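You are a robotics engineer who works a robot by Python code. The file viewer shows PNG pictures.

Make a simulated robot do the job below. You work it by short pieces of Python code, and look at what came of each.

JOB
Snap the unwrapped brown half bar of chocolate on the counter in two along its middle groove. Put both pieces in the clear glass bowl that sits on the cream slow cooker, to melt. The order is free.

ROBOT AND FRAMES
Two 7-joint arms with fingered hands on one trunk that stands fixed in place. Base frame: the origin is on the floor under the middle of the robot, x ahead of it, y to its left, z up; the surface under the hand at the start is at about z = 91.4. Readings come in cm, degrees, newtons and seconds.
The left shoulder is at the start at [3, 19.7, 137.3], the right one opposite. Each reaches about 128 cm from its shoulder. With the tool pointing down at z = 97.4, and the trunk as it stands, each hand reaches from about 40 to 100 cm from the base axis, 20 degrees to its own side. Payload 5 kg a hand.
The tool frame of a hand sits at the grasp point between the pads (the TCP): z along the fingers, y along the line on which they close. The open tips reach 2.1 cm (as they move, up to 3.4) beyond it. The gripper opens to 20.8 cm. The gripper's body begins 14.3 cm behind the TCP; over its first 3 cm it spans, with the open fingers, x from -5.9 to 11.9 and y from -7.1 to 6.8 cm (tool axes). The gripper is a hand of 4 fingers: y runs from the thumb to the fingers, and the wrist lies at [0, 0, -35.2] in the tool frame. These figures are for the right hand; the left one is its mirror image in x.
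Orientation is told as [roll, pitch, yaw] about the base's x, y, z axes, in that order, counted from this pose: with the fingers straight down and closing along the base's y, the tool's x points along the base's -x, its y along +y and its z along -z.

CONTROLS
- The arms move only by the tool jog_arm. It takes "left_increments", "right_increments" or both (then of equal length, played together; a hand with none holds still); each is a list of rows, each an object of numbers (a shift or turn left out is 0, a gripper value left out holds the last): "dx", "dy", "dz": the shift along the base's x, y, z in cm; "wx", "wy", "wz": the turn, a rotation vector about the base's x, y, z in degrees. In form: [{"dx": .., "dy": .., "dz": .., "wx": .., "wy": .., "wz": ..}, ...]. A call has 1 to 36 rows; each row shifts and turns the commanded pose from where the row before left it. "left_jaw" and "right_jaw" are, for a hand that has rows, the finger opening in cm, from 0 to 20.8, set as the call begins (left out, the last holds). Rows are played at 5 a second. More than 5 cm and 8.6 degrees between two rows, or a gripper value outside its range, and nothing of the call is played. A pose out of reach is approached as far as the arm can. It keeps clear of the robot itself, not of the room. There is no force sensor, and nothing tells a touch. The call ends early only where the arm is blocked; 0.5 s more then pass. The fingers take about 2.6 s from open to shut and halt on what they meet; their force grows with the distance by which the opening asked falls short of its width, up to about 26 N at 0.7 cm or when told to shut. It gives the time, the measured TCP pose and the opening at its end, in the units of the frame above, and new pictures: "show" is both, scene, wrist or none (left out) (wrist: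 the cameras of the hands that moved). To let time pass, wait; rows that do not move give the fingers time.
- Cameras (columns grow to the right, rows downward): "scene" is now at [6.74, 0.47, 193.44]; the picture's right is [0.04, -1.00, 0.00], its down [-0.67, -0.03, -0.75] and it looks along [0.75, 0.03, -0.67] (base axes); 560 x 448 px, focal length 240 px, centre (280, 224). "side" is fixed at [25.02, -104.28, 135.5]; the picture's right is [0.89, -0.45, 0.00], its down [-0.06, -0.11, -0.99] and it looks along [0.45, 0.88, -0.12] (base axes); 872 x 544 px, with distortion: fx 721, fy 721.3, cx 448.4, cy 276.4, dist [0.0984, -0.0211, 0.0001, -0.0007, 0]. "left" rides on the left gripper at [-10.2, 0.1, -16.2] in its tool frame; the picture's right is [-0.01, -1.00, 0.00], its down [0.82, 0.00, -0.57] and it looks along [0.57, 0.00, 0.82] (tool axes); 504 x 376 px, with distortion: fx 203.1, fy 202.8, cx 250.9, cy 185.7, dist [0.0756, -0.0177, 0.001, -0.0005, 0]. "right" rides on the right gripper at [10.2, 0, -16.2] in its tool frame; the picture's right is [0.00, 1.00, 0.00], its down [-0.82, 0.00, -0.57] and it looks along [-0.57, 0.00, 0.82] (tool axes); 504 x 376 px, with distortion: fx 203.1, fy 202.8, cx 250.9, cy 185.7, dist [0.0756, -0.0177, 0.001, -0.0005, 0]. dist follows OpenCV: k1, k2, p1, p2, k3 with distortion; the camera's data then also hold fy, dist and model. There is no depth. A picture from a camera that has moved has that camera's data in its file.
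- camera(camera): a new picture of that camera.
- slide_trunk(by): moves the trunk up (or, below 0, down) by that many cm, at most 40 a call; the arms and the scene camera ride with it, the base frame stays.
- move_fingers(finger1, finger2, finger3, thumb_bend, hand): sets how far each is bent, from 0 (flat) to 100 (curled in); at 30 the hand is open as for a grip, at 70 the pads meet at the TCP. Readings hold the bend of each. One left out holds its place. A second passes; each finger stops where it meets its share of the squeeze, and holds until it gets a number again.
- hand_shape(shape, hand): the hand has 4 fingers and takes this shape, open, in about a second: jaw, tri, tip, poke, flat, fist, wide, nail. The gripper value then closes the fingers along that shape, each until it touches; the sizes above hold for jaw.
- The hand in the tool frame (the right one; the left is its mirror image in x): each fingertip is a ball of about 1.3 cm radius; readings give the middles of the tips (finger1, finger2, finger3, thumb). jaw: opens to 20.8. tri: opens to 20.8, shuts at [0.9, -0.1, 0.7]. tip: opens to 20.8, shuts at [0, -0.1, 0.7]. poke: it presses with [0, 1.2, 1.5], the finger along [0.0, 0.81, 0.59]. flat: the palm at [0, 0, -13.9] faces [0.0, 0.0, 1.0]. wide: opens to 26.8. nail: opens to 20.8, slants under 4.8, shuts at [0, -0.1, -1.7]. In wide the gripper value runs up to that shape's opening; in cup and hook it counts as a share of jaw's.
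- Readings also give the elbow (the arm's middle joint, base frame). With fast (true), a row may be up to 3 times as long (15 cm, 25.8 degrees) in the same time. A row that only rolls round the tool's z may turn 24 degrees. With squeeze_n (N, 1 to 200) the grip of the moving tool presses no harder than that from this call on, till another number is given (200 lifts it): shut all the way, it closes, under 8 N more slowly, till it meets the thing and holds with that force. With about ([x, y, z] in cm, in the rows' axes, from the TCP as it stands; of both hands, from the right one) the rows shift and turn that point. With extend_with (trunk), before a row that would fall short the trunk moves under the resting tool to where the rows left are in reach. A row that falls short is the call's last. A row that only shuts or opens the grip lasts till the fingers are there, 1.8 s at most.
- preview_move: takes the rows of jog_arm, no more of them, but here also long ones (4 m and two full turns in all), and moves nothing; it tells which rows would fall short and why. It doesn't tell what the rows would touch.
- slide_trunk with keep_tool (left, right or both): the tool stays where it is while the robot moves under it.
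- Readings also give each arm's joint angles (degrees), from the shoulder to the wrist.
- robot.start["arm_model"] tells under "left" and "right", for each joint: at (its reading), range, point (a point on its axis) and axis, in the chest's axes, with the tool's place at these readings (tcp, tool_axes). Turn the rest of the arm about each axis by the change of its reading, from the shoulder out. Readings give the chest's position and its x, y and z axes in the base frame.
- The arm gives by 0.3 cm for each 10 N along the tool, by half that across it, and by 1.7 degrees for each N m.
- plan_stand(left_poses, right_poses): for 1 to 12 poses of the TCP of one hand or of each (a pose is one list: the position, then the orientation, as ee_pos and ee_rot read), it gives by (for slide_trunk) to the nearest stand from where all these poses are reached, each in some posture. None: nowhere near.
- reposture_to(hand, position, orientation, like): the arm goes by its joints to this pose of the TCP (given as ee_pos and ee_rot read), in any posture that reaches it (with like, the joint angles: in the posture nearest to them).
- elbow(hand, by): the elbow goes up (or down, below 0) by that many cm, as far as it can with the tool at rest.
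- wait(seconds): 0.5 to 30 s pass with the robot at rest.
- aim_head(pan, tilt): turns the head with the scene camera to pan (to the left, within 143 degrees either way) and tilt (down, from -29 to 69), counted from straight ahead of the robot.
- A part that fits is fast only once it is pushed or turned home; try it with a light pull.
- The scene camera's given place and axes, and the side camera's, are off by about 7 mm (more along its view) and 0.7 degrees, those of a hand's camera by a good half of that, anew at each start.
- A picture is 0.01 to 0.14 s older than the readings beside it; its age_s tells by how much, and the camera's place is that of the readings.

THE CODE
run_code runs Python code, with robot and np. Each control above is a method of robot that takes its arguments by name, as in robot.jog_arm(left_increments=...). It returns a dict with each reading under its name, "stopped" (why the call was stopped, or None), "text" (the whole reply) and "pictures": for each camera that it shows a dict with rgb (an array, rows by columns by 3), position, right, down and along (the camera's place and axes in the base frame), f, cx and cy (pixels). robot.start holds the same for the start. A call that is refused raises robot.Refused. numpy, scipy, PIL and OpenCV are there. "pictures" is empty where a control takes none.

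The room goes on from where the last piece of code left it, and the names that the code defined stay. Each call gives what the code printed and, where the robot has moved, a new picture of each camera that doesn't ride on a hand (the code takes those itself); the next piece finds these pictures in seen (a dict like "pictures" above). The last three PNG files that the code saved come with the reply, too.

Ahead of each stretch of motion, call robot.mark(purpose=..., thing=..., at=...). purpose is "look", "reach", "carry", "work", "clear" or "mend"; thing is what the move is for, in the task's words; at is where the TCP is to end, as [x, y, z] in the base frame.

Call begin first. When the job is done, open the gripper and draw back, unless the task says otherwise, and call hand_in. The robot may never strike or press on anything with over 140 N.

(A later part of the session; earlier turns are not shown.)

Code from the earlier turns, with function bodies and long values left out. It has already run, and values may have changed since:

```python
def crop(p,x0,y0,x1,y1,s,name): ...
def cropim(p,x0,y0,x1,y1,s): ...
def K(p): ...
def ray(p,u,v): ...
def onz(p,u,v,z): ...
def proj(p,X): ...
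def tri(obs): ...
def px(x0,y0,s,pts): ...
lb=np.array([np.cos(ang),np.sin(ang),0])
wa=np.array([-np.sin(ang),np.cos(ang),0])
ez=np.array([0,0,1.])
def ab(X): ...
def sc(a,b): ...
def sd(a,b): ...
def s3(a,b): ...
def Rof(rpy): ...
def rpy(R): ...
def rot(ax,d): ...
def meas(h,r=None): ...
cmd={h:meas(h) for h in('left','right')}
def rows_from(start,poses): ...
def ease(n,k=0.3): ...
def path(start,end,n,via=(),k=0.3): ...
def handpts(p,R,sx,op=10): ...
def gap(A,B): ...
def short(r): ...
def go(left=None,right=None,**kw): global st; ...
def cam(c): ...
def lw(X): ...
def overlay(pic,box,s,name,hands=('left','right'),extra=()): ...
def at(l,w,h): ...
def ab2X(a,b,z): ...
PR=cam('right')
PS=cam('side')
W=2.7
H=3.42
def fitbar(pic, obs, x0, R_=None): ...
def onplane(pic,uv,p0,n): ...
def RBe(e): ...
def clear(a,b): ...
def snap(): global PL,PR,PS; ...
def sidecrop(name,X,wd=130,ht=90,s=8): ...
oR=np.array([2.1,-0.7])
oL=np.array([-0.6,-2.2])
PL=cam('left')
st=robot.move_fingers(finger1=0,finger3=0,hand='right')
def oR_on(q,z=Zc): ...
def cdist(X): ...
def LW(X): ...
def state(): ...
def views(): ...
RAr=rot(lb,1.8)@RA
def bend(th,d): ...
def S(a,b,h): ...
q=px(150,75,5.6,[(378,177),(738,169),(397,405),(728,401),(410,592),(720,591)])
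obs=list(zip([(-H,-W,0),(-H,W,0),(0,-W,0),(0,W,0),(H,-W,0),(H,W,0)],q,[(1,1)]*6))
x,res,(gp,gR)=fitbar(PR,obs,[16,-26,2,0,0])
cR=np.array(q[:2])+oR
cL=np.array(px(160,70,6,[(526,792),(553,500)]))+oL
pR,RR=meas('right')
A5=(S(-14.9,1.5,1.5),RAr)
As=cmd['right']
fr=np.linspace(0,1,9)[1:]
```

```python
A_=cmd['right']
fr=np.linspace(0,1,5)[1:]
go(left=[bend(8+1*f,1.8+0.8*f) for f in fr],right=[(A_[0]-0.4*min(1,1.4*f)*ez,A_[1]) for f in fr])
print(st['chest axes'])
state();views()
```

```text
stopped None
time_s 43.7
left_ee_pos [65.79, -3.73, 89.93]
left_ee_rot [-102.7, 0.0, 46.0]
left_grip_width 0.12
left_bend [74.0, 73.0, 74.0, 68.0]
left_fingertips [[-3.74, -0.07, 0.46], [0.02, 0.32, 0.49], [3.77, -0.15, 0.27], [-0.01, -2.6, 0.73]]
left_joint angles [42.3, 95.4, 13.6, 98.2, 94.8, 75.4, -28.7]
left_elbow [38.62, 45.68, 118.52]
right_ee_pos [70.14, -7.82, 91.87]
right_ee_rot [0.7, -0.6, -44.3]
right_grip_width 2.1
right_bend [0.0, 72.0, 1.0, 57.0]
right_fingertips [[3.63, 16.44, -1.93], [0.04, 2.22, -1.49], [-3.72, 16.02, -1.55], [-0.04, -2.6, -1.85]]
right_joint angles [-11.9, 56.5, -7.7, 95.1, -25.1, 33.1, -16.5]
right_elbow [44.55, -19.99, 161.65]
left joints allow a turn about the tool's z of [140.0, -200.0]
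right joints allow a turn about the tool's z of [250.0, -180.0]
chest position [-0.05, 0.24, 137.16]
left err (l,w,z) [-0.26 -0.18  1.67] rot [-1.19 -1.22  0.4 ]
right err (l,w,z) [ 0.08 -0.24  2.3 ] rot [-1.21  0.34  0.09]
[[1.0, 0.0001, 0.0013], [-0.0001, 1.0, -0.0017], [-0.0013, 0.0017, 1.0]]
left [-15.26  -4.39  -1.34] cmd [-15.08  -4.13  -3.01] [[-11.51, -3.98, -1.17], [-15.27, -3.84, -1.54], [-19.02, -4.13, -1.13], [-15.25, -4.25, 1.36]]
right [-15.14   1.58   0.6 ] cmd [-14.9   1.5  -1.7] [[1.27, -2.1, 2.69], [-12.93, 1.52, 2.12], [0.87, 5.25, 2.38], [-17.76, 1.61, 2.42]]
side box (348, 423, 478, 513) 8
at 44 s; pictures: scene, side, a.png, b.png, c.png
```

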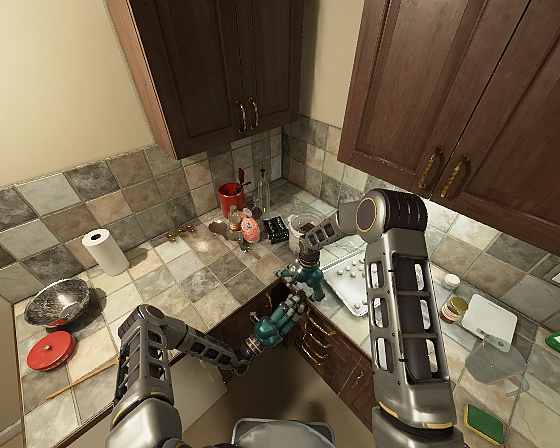

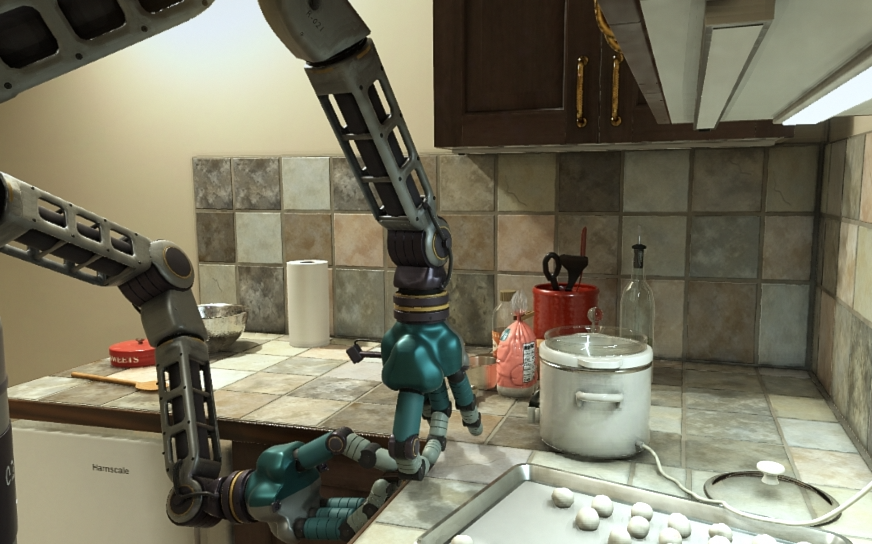

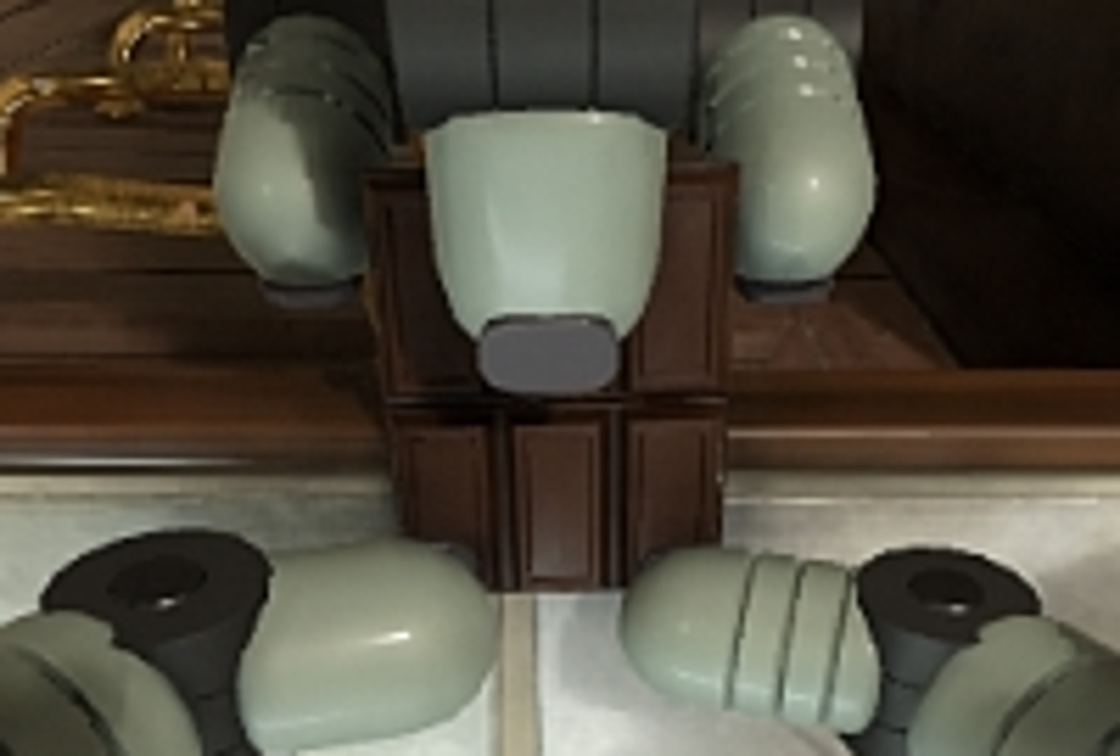

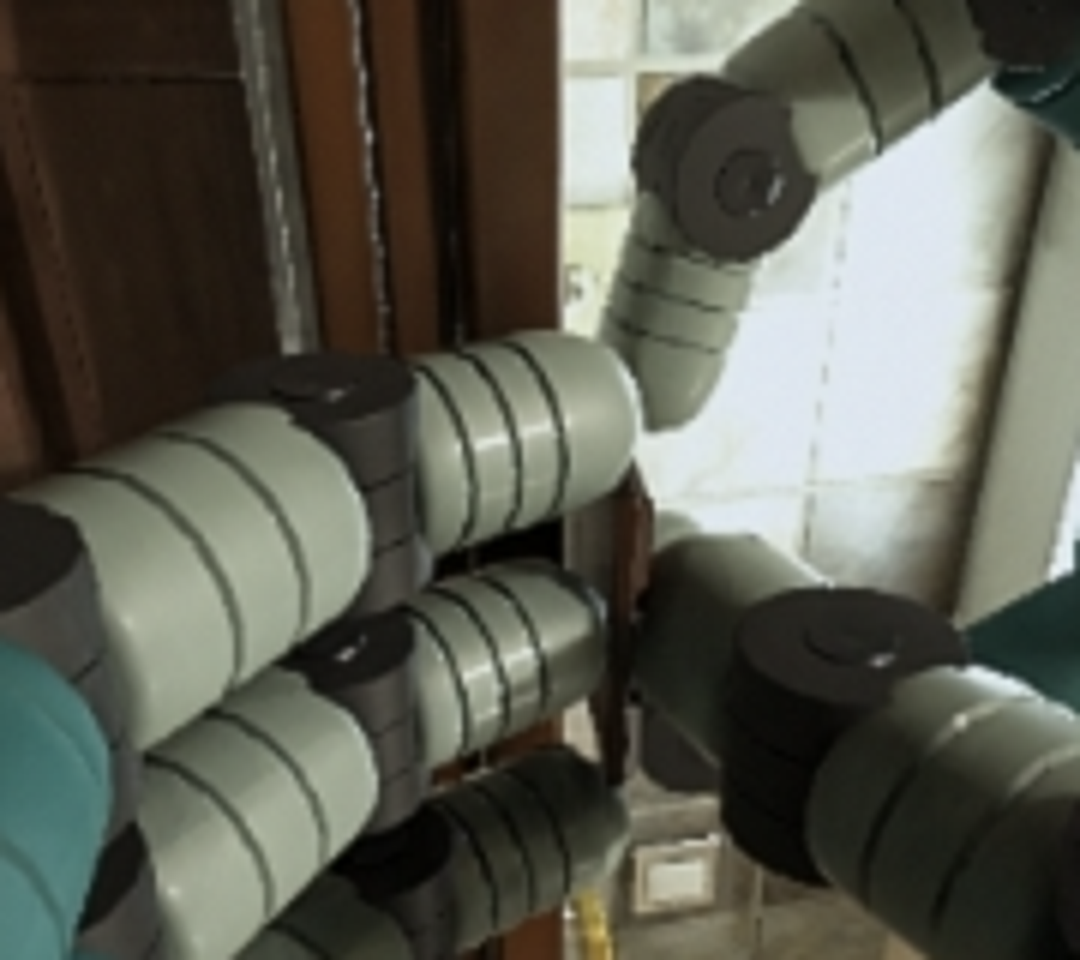

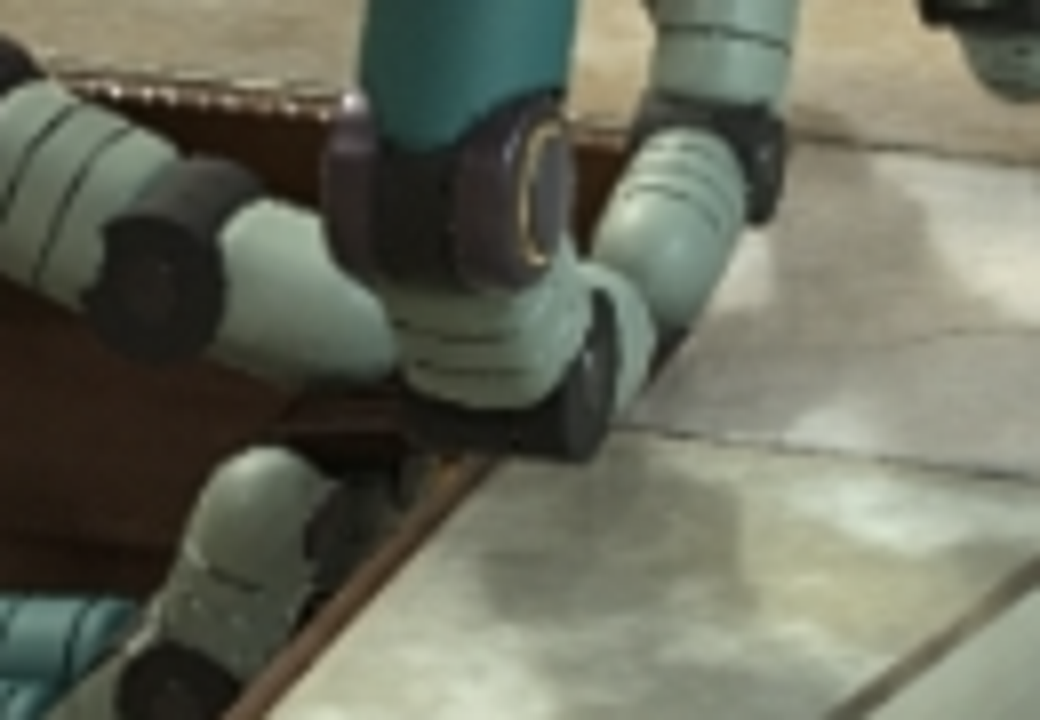

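```python
RW=rot(lb,35)@RBe(-4)
thumbW=S(-15.35,-4.0,1.72)
BW=(thumbW-RW@np.array([0,-1.35,0.55]),RW)
print('new left tcp',LW(BW[0]),robot.preview_move(left_increments=rows_from(cmd['left'],[BW,(BW[0]-3.5*ez-0.8*wa,RW)]))['text'])
robot.mark(purpose='mend',thing='outer half of the chocolate bar',at=[float(x) for x in BW[0]])
A_=cmd['right'];fr=np.linspace(0,1,6)[1:]
go(left=[bend(9-7*f,2.6-2.6*f) for f in fr],right=[(A_[0]+1.2*f**1.5*ez,A_[1]) for f in fr])
state();snap();cropim(PR,150,75,350,210,5.6).save('a.png');cropim(PL,160,70,340,230,6).save('b.png')
```

```text
new left tcp [-14.56  -4.45   0.59] every row is in reach
left fingertips at the last pose, as now bent (base frame): [[67.9, -2.0, 90.8], [66.0, -4.1, 88.3], [63.6, -6.2, 86.5], [64.9, -5.3, 90.7]]
stopped None
time_s 45.2
left_ee_pos [65.73, -3.56, 91.46]
left_ee_rot [-93.7, -0.1, 45.9]
left_grip_width 0.0
left_bend [73.0, 71.0, 73.0, 70.0]
left_fingertips [[-3.7, 0.32, 0.52], [0.0, 1.01, 0.78], [3.62, 0.14, 0.58], [0.09, -1.88, 0.72]]
left_joint angles [41.8, 87.7, 14.3, 108.9, 102.8, 68.5, -33.9]
left_elbow [39.51, 48.38, 124.28]
right_ee_pos [70.33, -7.62, 91.85]
right_ee_rot [1.1, -0.1, -44.5]
right_grip_width 2.03
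right_bend [0.0, 70.0, 1.0, 57.0]
right_fingertips [[3.63, 16.44, -1.93], [-0.04, 2.58, -1.23], [-3.72, 16.02, -1.55], [-0.04, -2.59, -1.6]]
right_joint angles [-11.8, 55.7, -7.4, 95.9, -24.9, 32.7, -16.6]
right_elbow [44.18, -20.07, 161.96]
left joints allow a turn about the tool's z of [160.0, -200.0]
right joints allow a turn about the tool's z of [250.0, -180.0]
chest position [0.45, 0.02, 137.01]
left err (l,w,z) [ 0.01 -0.1   0.2 ] rot [0.28 0.15 0.3 ]
right err (l,w,z) [0.08 0.04 1.08] rot [-0.57  0.42 -0.1 ]
left [-15.18  -4.55   0.19] cmd [-15.08  -4.56  -0.01] [[-11.47, -4.03, -0.09], [-15.17, -3.71, -0.77], [-18.79, -3.94, 0.08], [-15.27, -3.95, 2.11]]
right [-14.86   1.58   0.58] cmd [-14.9   1.5  -0.5] [[1.55, -2.03, 2.82], [-12.3, 1.62, 1.86], [1.12, 5.32, 2.44], [-17.48, 1.61, 2.13]]
at 45 s; pictures: scene, side, a.png, b.png
```

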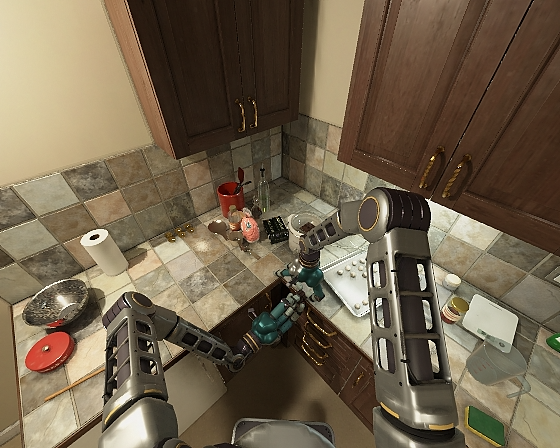

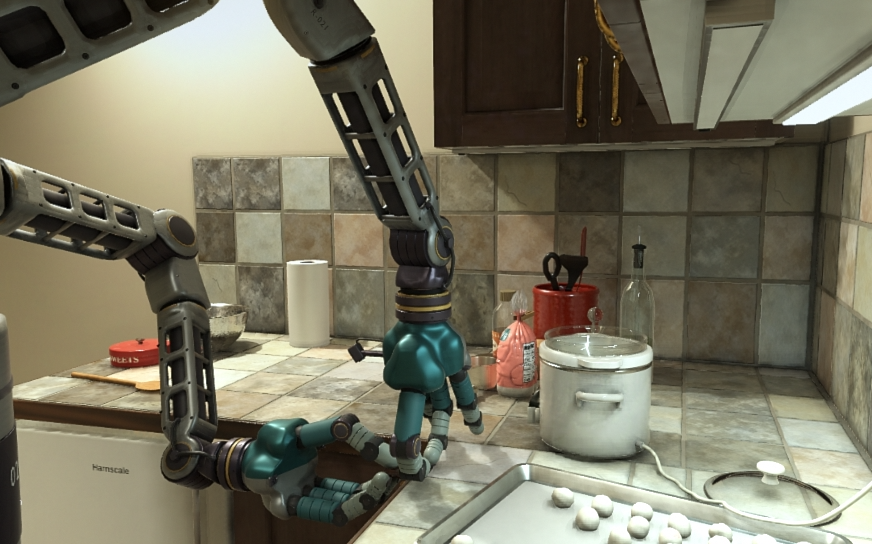

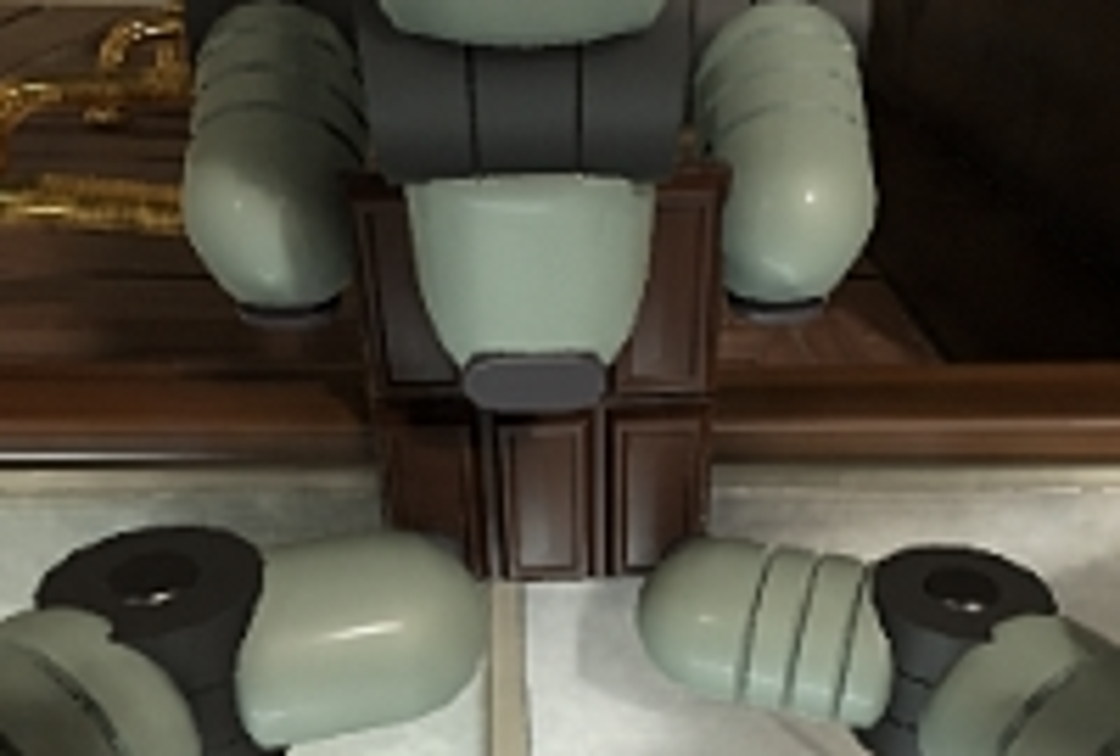

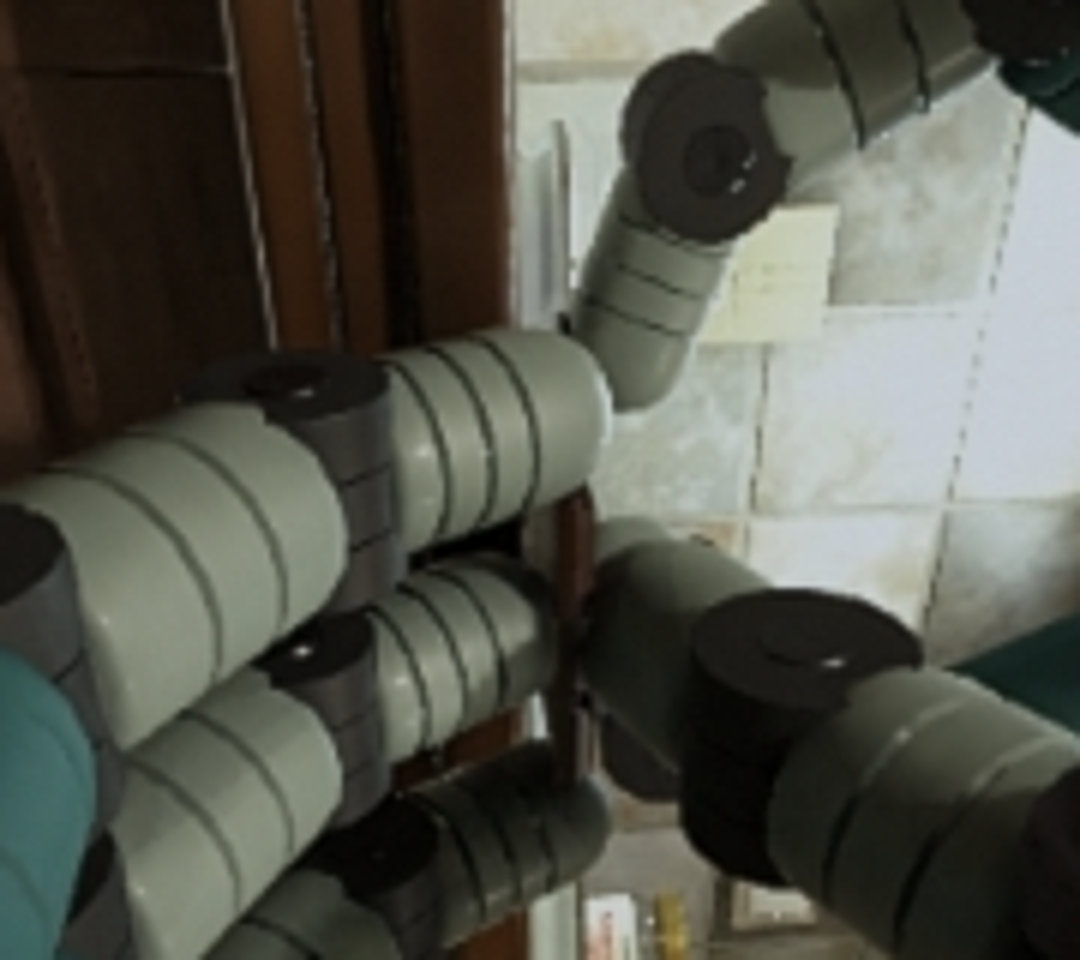

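```python
thumbW=S(-15.4,-4.0,1.8)
BW=(thumbW-RW@np.array([0,-1.4,0.55]),RW)
b0=cmd['left']
go(left=[(b0[0]+0.15*ez,b0[1])]+path((b0[0]+0.15*ez,b0[1]),BW,7,k=0.2),left_jaw=3.0)
state();snap();cropim(PR,150,55,350,210,5.6).save('a.png');cropim(PL,160,70,340,230,6).save('b.png');sidecrop('c.png',S(-15,-0.5,1))
```

```text
stopped None
time_s 47.3
left_ee_pos [66.07, -3.33, 92.04]
left_ee_rot [-93.9, -34.9, 45.6]
left_grip_width 3.11
left_bend [64.0, 64.0, 64.0, 64.0]
left_fingertips [[-3.71, 2.87, 0.79], [-0.05, 2.83, 0.76], [3.64, 2.72, 0.82], [-0.04, -3.06, 0.62]]
left_joint angles [38.0, 85.0, 11.3, 108.6, 103.0, 70.1, -64.9]
left_elbow [41.64, 46.99, 127.36]
right_ee_pos [70.39, -7.54, 91.69]
right_ee_rot [1.5, -0.2, -44.5]
right_grip_width 1.97
right_bend [0.0, 71.0, 0.0, 57.0]
right_fingertips [[3.74, 16.43, -2.03], [-0.02, 2.36, -1.44], [-3.67, 16.16, -1.64], [0.06, -2.38, -1.89]]
right_joint angles [-11.7, 55.8, -7.4, 96.1, -25.1, 31.9, -16.5]
right_elbow [44.18, -20.12, 161.8]
left joints allow a turn about the tool's z of [110.0, -230.0]
chest position [0.5, 0.05, 137.04]
left err (l,w,z) [-0.02 -0.2   0.15] rot [-0.01  0.13  0.06]
right err (l,w,z) [0.06 0.14 0.92] rot [-0.35  0.07 -0.1 ]
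left [-14.77  -4.47   0.77] cmd [-14.58  -4.45   0.62] [[-10.12, -3.48, 0.59], [-13.15, -3.52, -1.47], [-16.24, -3.47, -3.49], [-16.51, -4.06, 3.33]]
right [-14.76   1.56   0.42] cmd [-14.9   1.5  -0.5] [[1.62, -2.16, 2.87], [-12.44, 1.58, 1.92], [1.34, 5.25, 2.5], [-17.19, 1.49, 2.25]]
side box (348, 423, 478, 513) 8
at 48 s; pictures: scene, side, a.png, b.png, c.png
```

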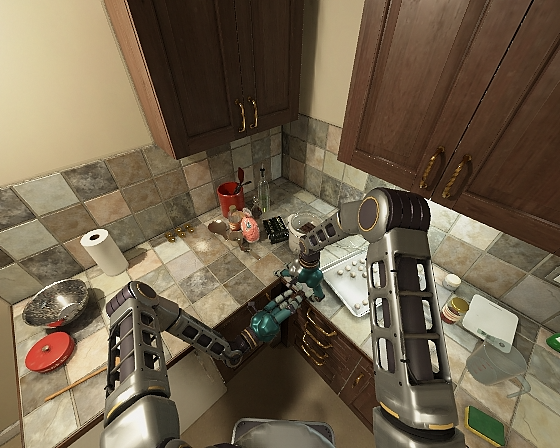

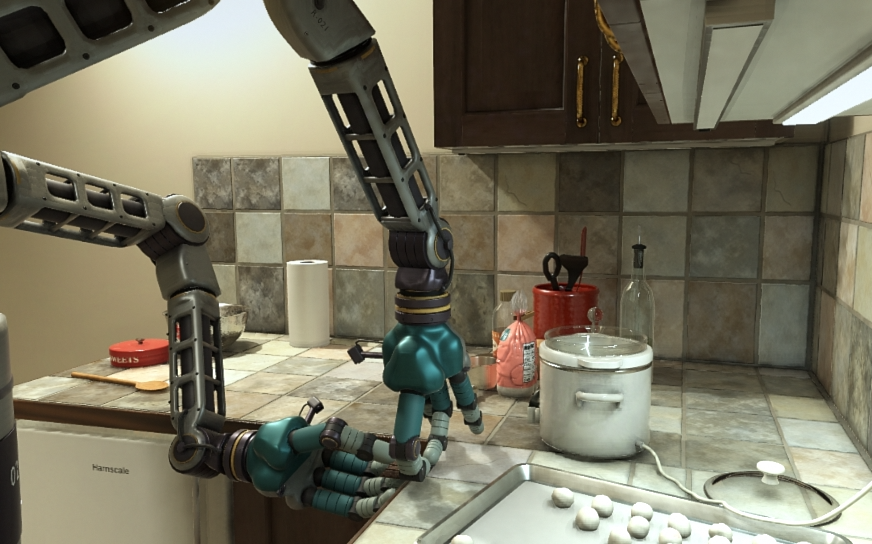

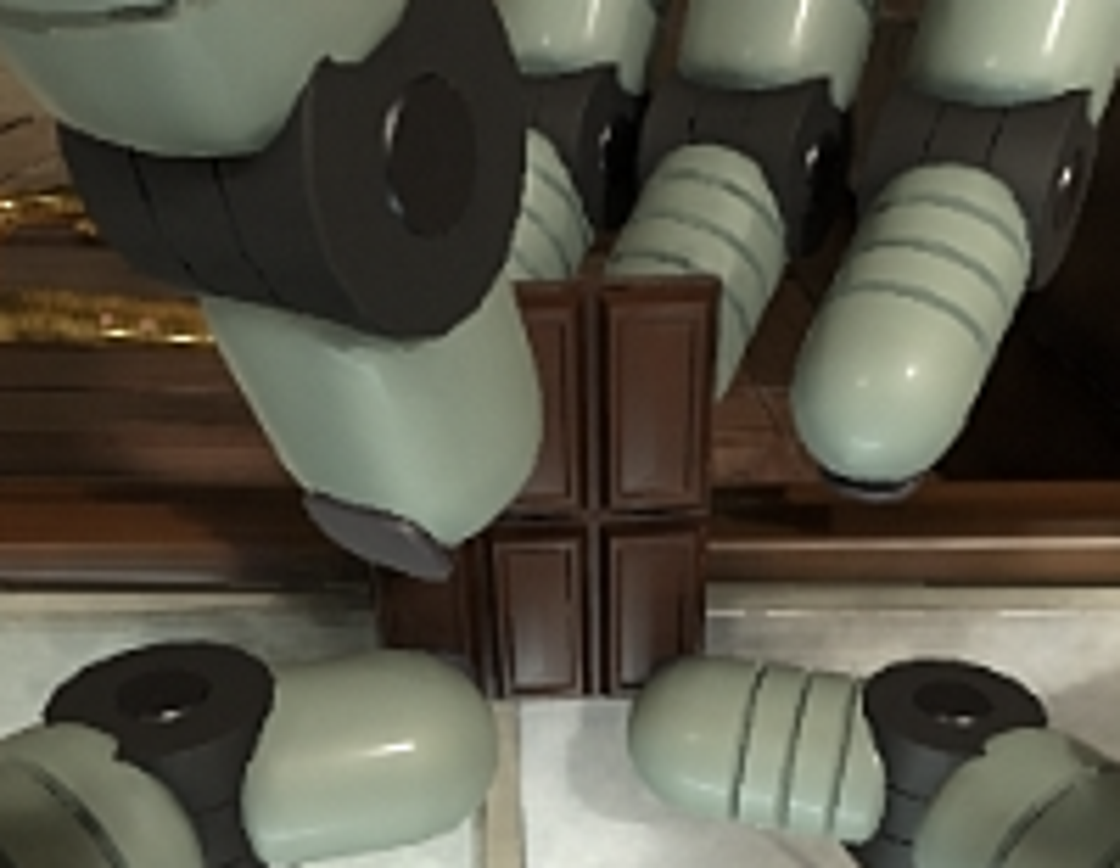

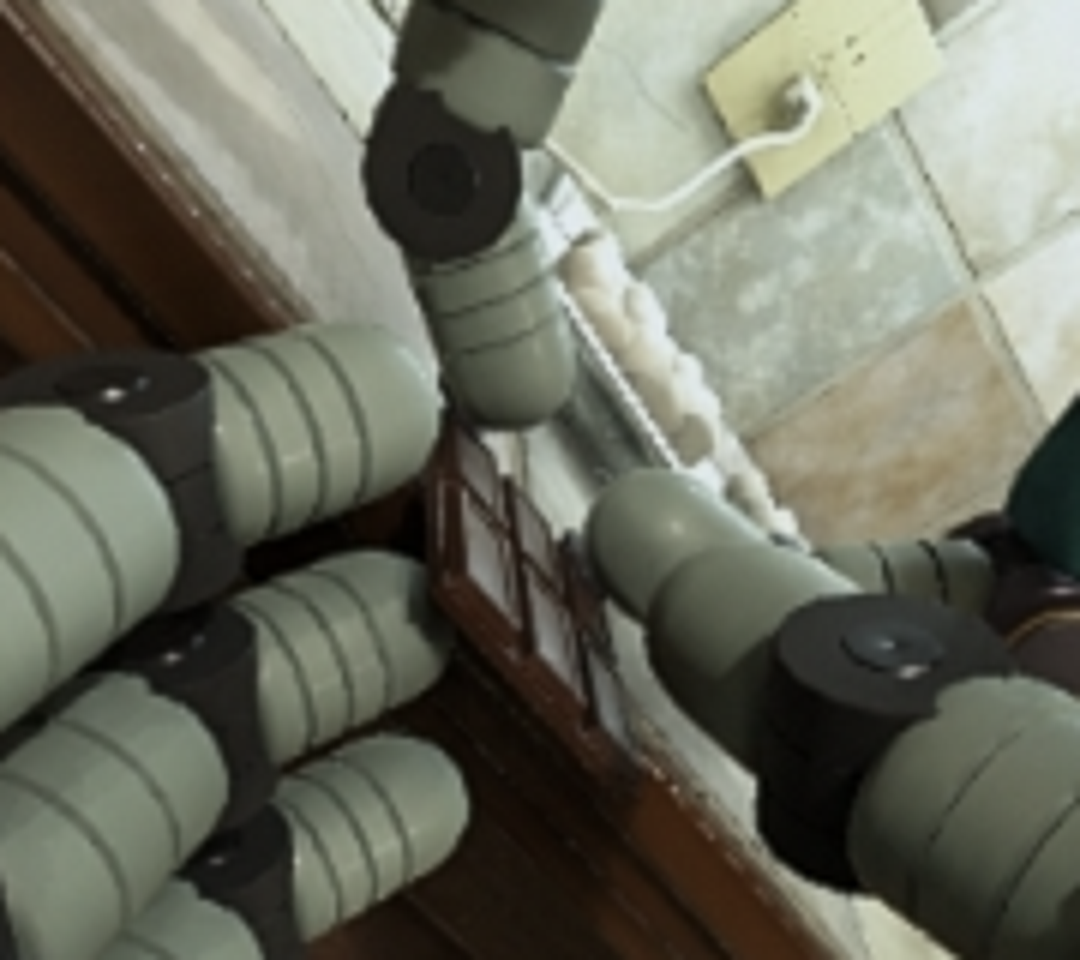

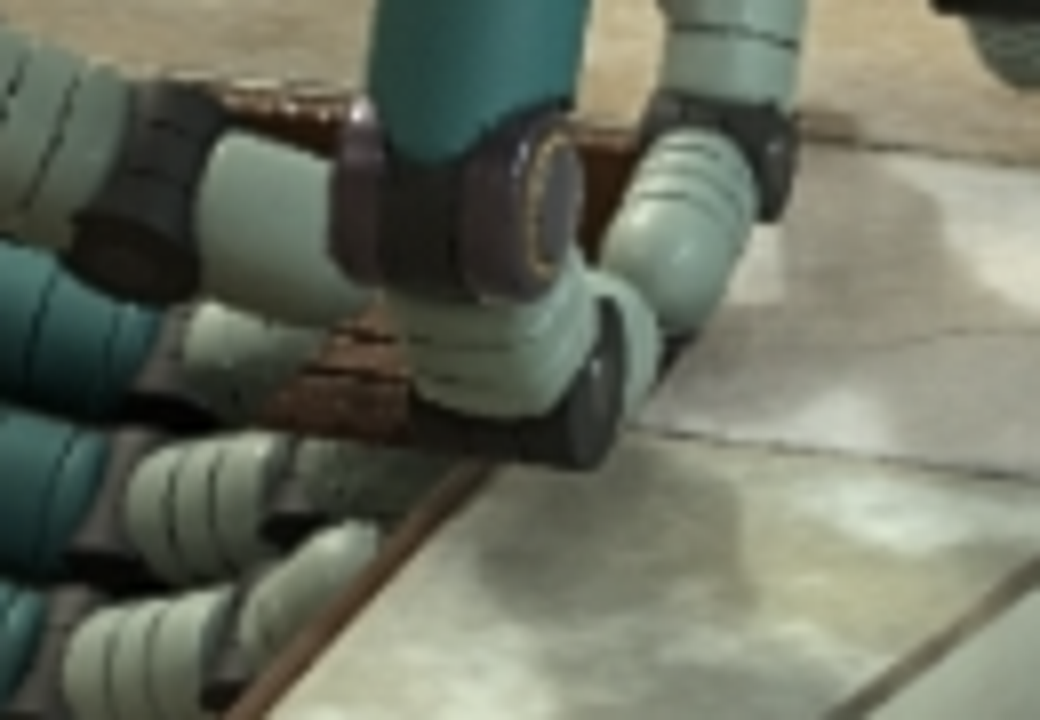

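```python
go(left=[cmd['left']]*2,left_jaw=0)
state();snap();cropim(PR,150,55,350,210,5.6).save('a.png');cropim(PL,160,70,340,230,6).save('b.png');sidecrop('c.png',S(-15,-0.5,1))
```

```text
stopped None
time_s 52.4
left_ee_pos [66.14, -3.41, 92.14]
left_ee_rot [-93.9, -34.7, 45.7]
left_grip_width 0.26
left_bend [72.0, 66.0, 71.0, 71.0]
left_fingertips [[-3.73, 0.44, 0.68], [-0.06, 2.3, 0.84], [3.62, 0.84, 0.71], [0.07, -1.26, 0.49]]
left_joint angles [38.0, 85.0, 11.3, 108.7, 103.0, 70.1, -64.7]
left_elbow [41.64, 46.99, 127.36]
right_ee_pos [70.29, -7.71, 91.5]
right_ee_rot [1.7, -0.1, -44.6]
right_grip_width 2.03
right_bend [0.0, 71.0, 0.0, 57.0]
right_fingertips [[3.74, 16.43, -2.03], [-0.02, 2.36, -1.44], [-3.67, 16.16, -1.64], [0.04, -2.46, -1.81]]
right_joint angles [-11.6, 55.8, -7.5, 96.5, -25.1, 31.4, -16.5]
right_elbow [44.14, -20.28, 161.79]
left joints allow a turn about the tool's z of [110.0, -230.0]
chest position [0.47, -0.0, 137.05]
left err (l,w,z) [ 0.09 -0.21  0.25] rot [-0.16  0.27  0.16]
right err (l,w,z) [ 0.11 -0.05  0.73] rot [-0.14 -0.   -0.2 ]
left [-14.78  -4.36   0.87] cmd [-14.58  -4.45   0.62] [[-11.49, -3.66, 2.67], [-13.46, -3.37, -0.94], [-17.31, -3.59, -1.84], [-15.57, -3.96, 1.89]]
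right [-14.95   1.61   0.23] cmd [-14.9   1.5  -0.5] [[1.42, -2.08, 2.74], [-12.64, 1.64, 1.74], [1.14, 5.33, 2.36], [-17.46, 1.56, 1.97]]
side box (348, 423, 478, 513) 8
at 52 s; pictures: scene, side, a.png, b.png, c.png
```

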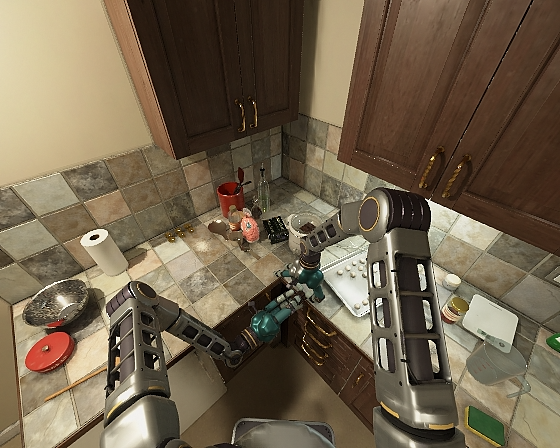

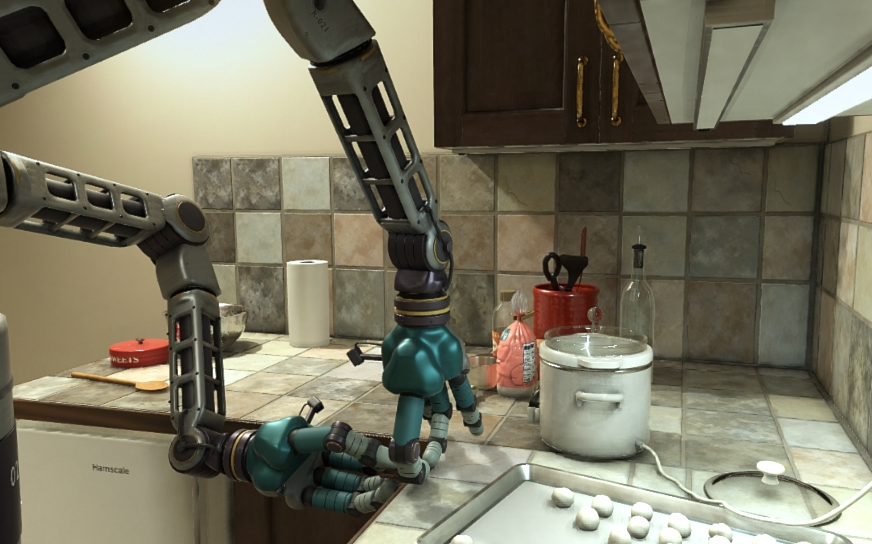

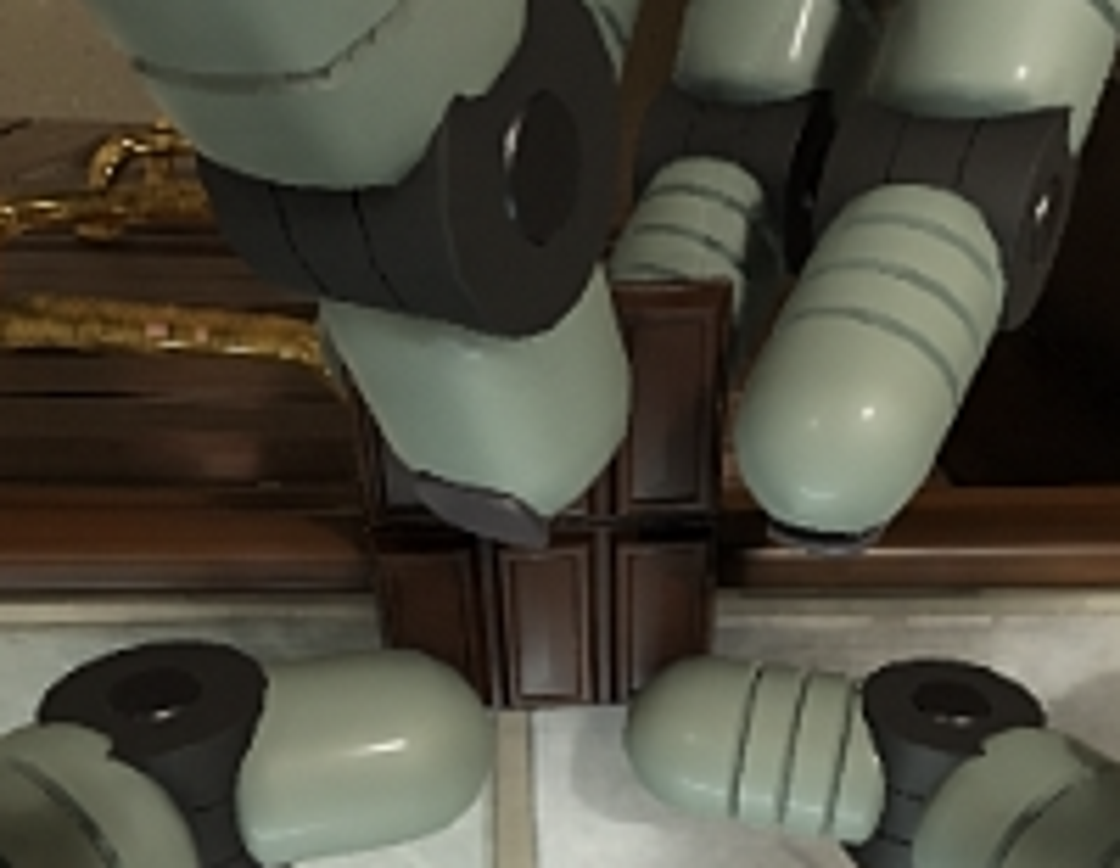

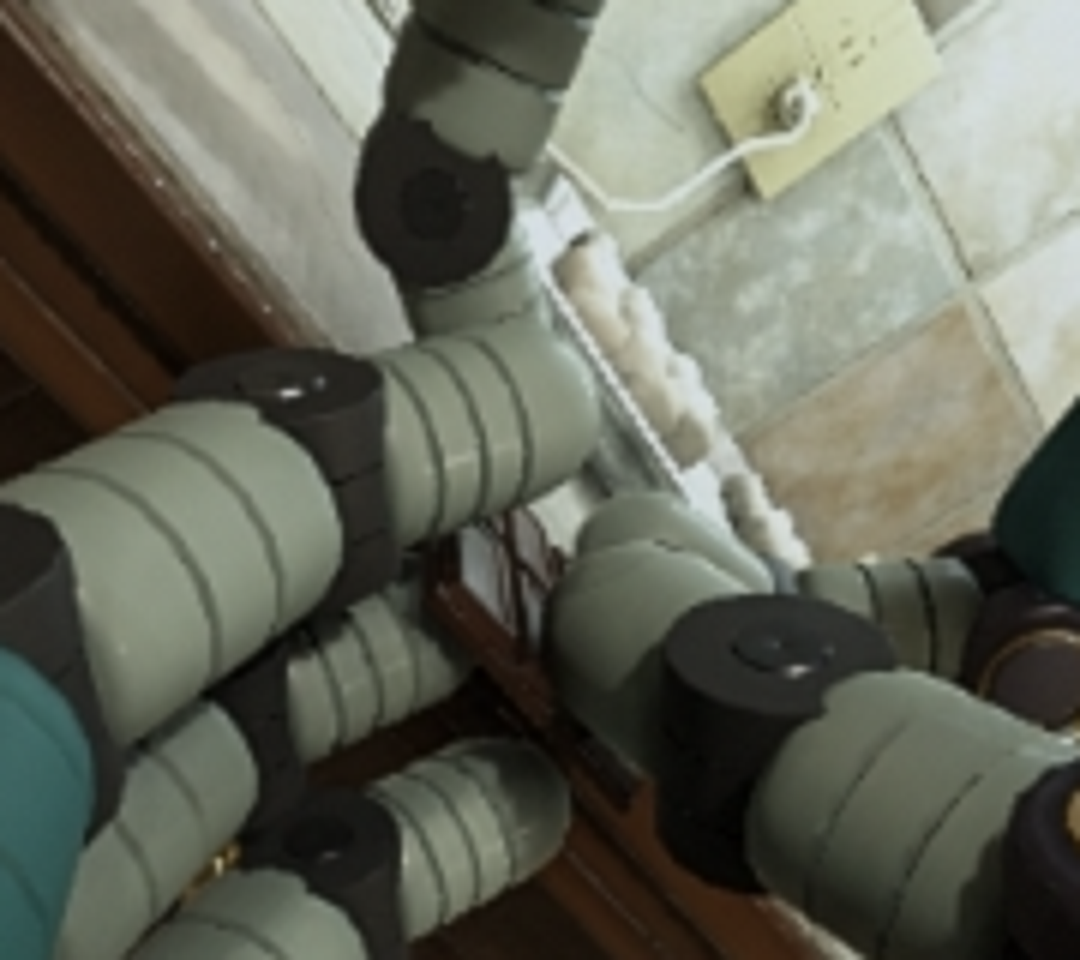

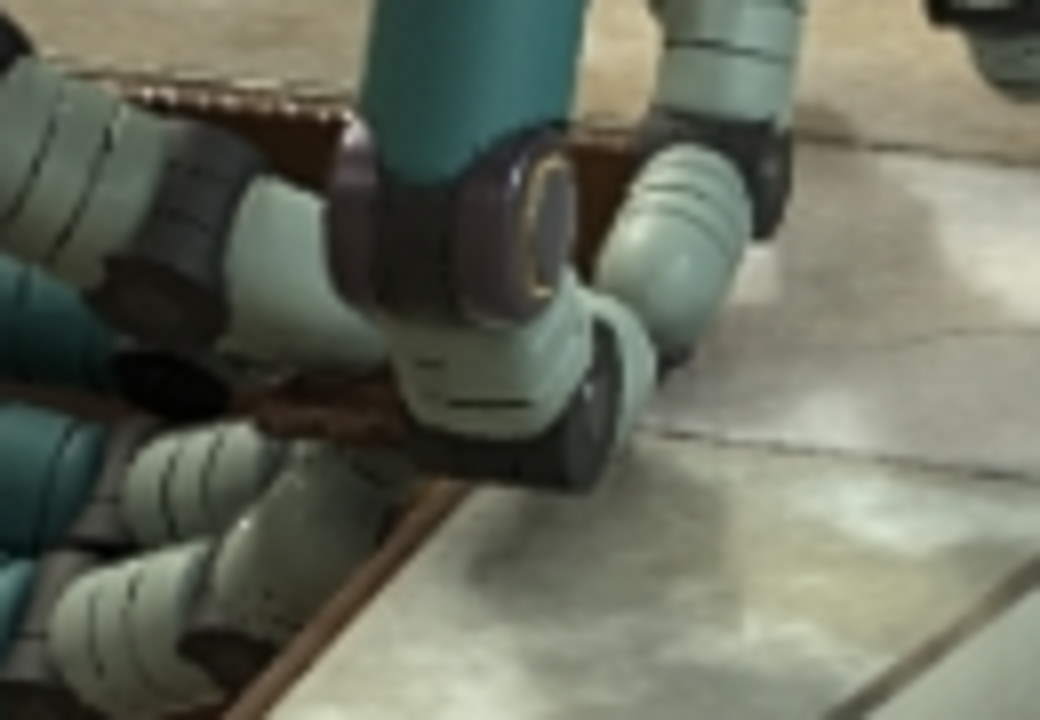

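```python
Bs=cmd['left'];As=cmd['right']
def bendW(d,lat,th): 
    p,R=bend(th,d);return (p-lat*wa,R)
def views2(): snap();cropim(PR,150,55,350,210,5.6).save('a.png');cropim(PL,160,70,340,230,6).save('b.png');sidecrop('c.png',S(-15,-0.5,1))
robot.mark(purpose='work',thing='half bar of chocolate',at=[float(x) for x in bendW(2.2,0.45,2)[0]])
fr=np.linspace(0,1,9)[1:]
go(left=[bendW(2.1*f,0.45*f,2*f) for f in fr],right=[(As[0]+(-1.85*ez-0.15*wa)*min(1,1.15*f),As[1]) for f in fr])
print(st['chest axes']);state();views2()
```

```text
stopped None
time_s 54.5
left_ee_pos [66.05, -3.26, 91.67]
left_ee_rot [-98.0, -34.3, 48.3]
left_grip_width 0.15
left_bend [74.0, 68.0, 73.0, 70.0]
left_fingertips [[-3.63, -0.19, 0.4], [0.0, 1.95, 0.59], [3.69, 0.22, 0.35], [-0.05, -1.59, 0.62]]
left_joint angles [38.5, 88.2, 11.3, 104.6, 100.3, 72.6, -62.9]
left_elbow [40.98, 46.29, 124.91]
right_ee_pos [70.27, -7.65, 91.36]
right_ee_rot [1.5, -0.5, -44.3]
right_grip_width 2.36
right_bend [0.0, 72.0, 0.0, 56.0]
right_fingertips [[3.74, 16.43, -2.03], [-0.02, 2.24, -1.81], [-3.67, 16.16, -1.64], [-0.01, -2.58, -2.01]]
right_joint angles [-11.5, 56.6, -7.6, 95.6, -25.2, 31.5, -16.7]
right_elbow [44.72, -20.17, 161.26]
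left joints allow a turn about the tool's z of [110.0, -230.0]
right joints allow a turn about the tool's z of [250.0, -180.0]
chest position [-0.07, 0.28, 137.06]
left err (l,w,z) [-0.13  0.29  2.  ] rot [-1.36 -0.49  0.41]
right err (l,w,z) [0.06 0.13 2.44] rot [-0.56 -0.15  0.1 ]
[[1.0, 0.0002, 0.001], [-0.0002, 1.0, -0.0019], [-0.001, 0.0019, 1.0]]
left [-14.74  -4.53   0.4 ] cmd [-15.03  -4.4   -1.6 ] [[-11.86, -4.3, 2.65], [-13.66, -3.73, -1.13], [-17.67, -4.02, -1.82], [-15.61, -4.1, 1.8]]
right [-14.92   1.56   0.09] cmd [-15.05   1.5   -2.35] [[1.44, -2.23, 2.52], [-12.73, 1.55, 1.96], [1.19, 5.18, 2.18], [-17.55, 1.55, 2.03]]
side box (348, 423, 478, 513) 8
at 54 s; pictures: scene, side, a.png, b.png, c.png
```

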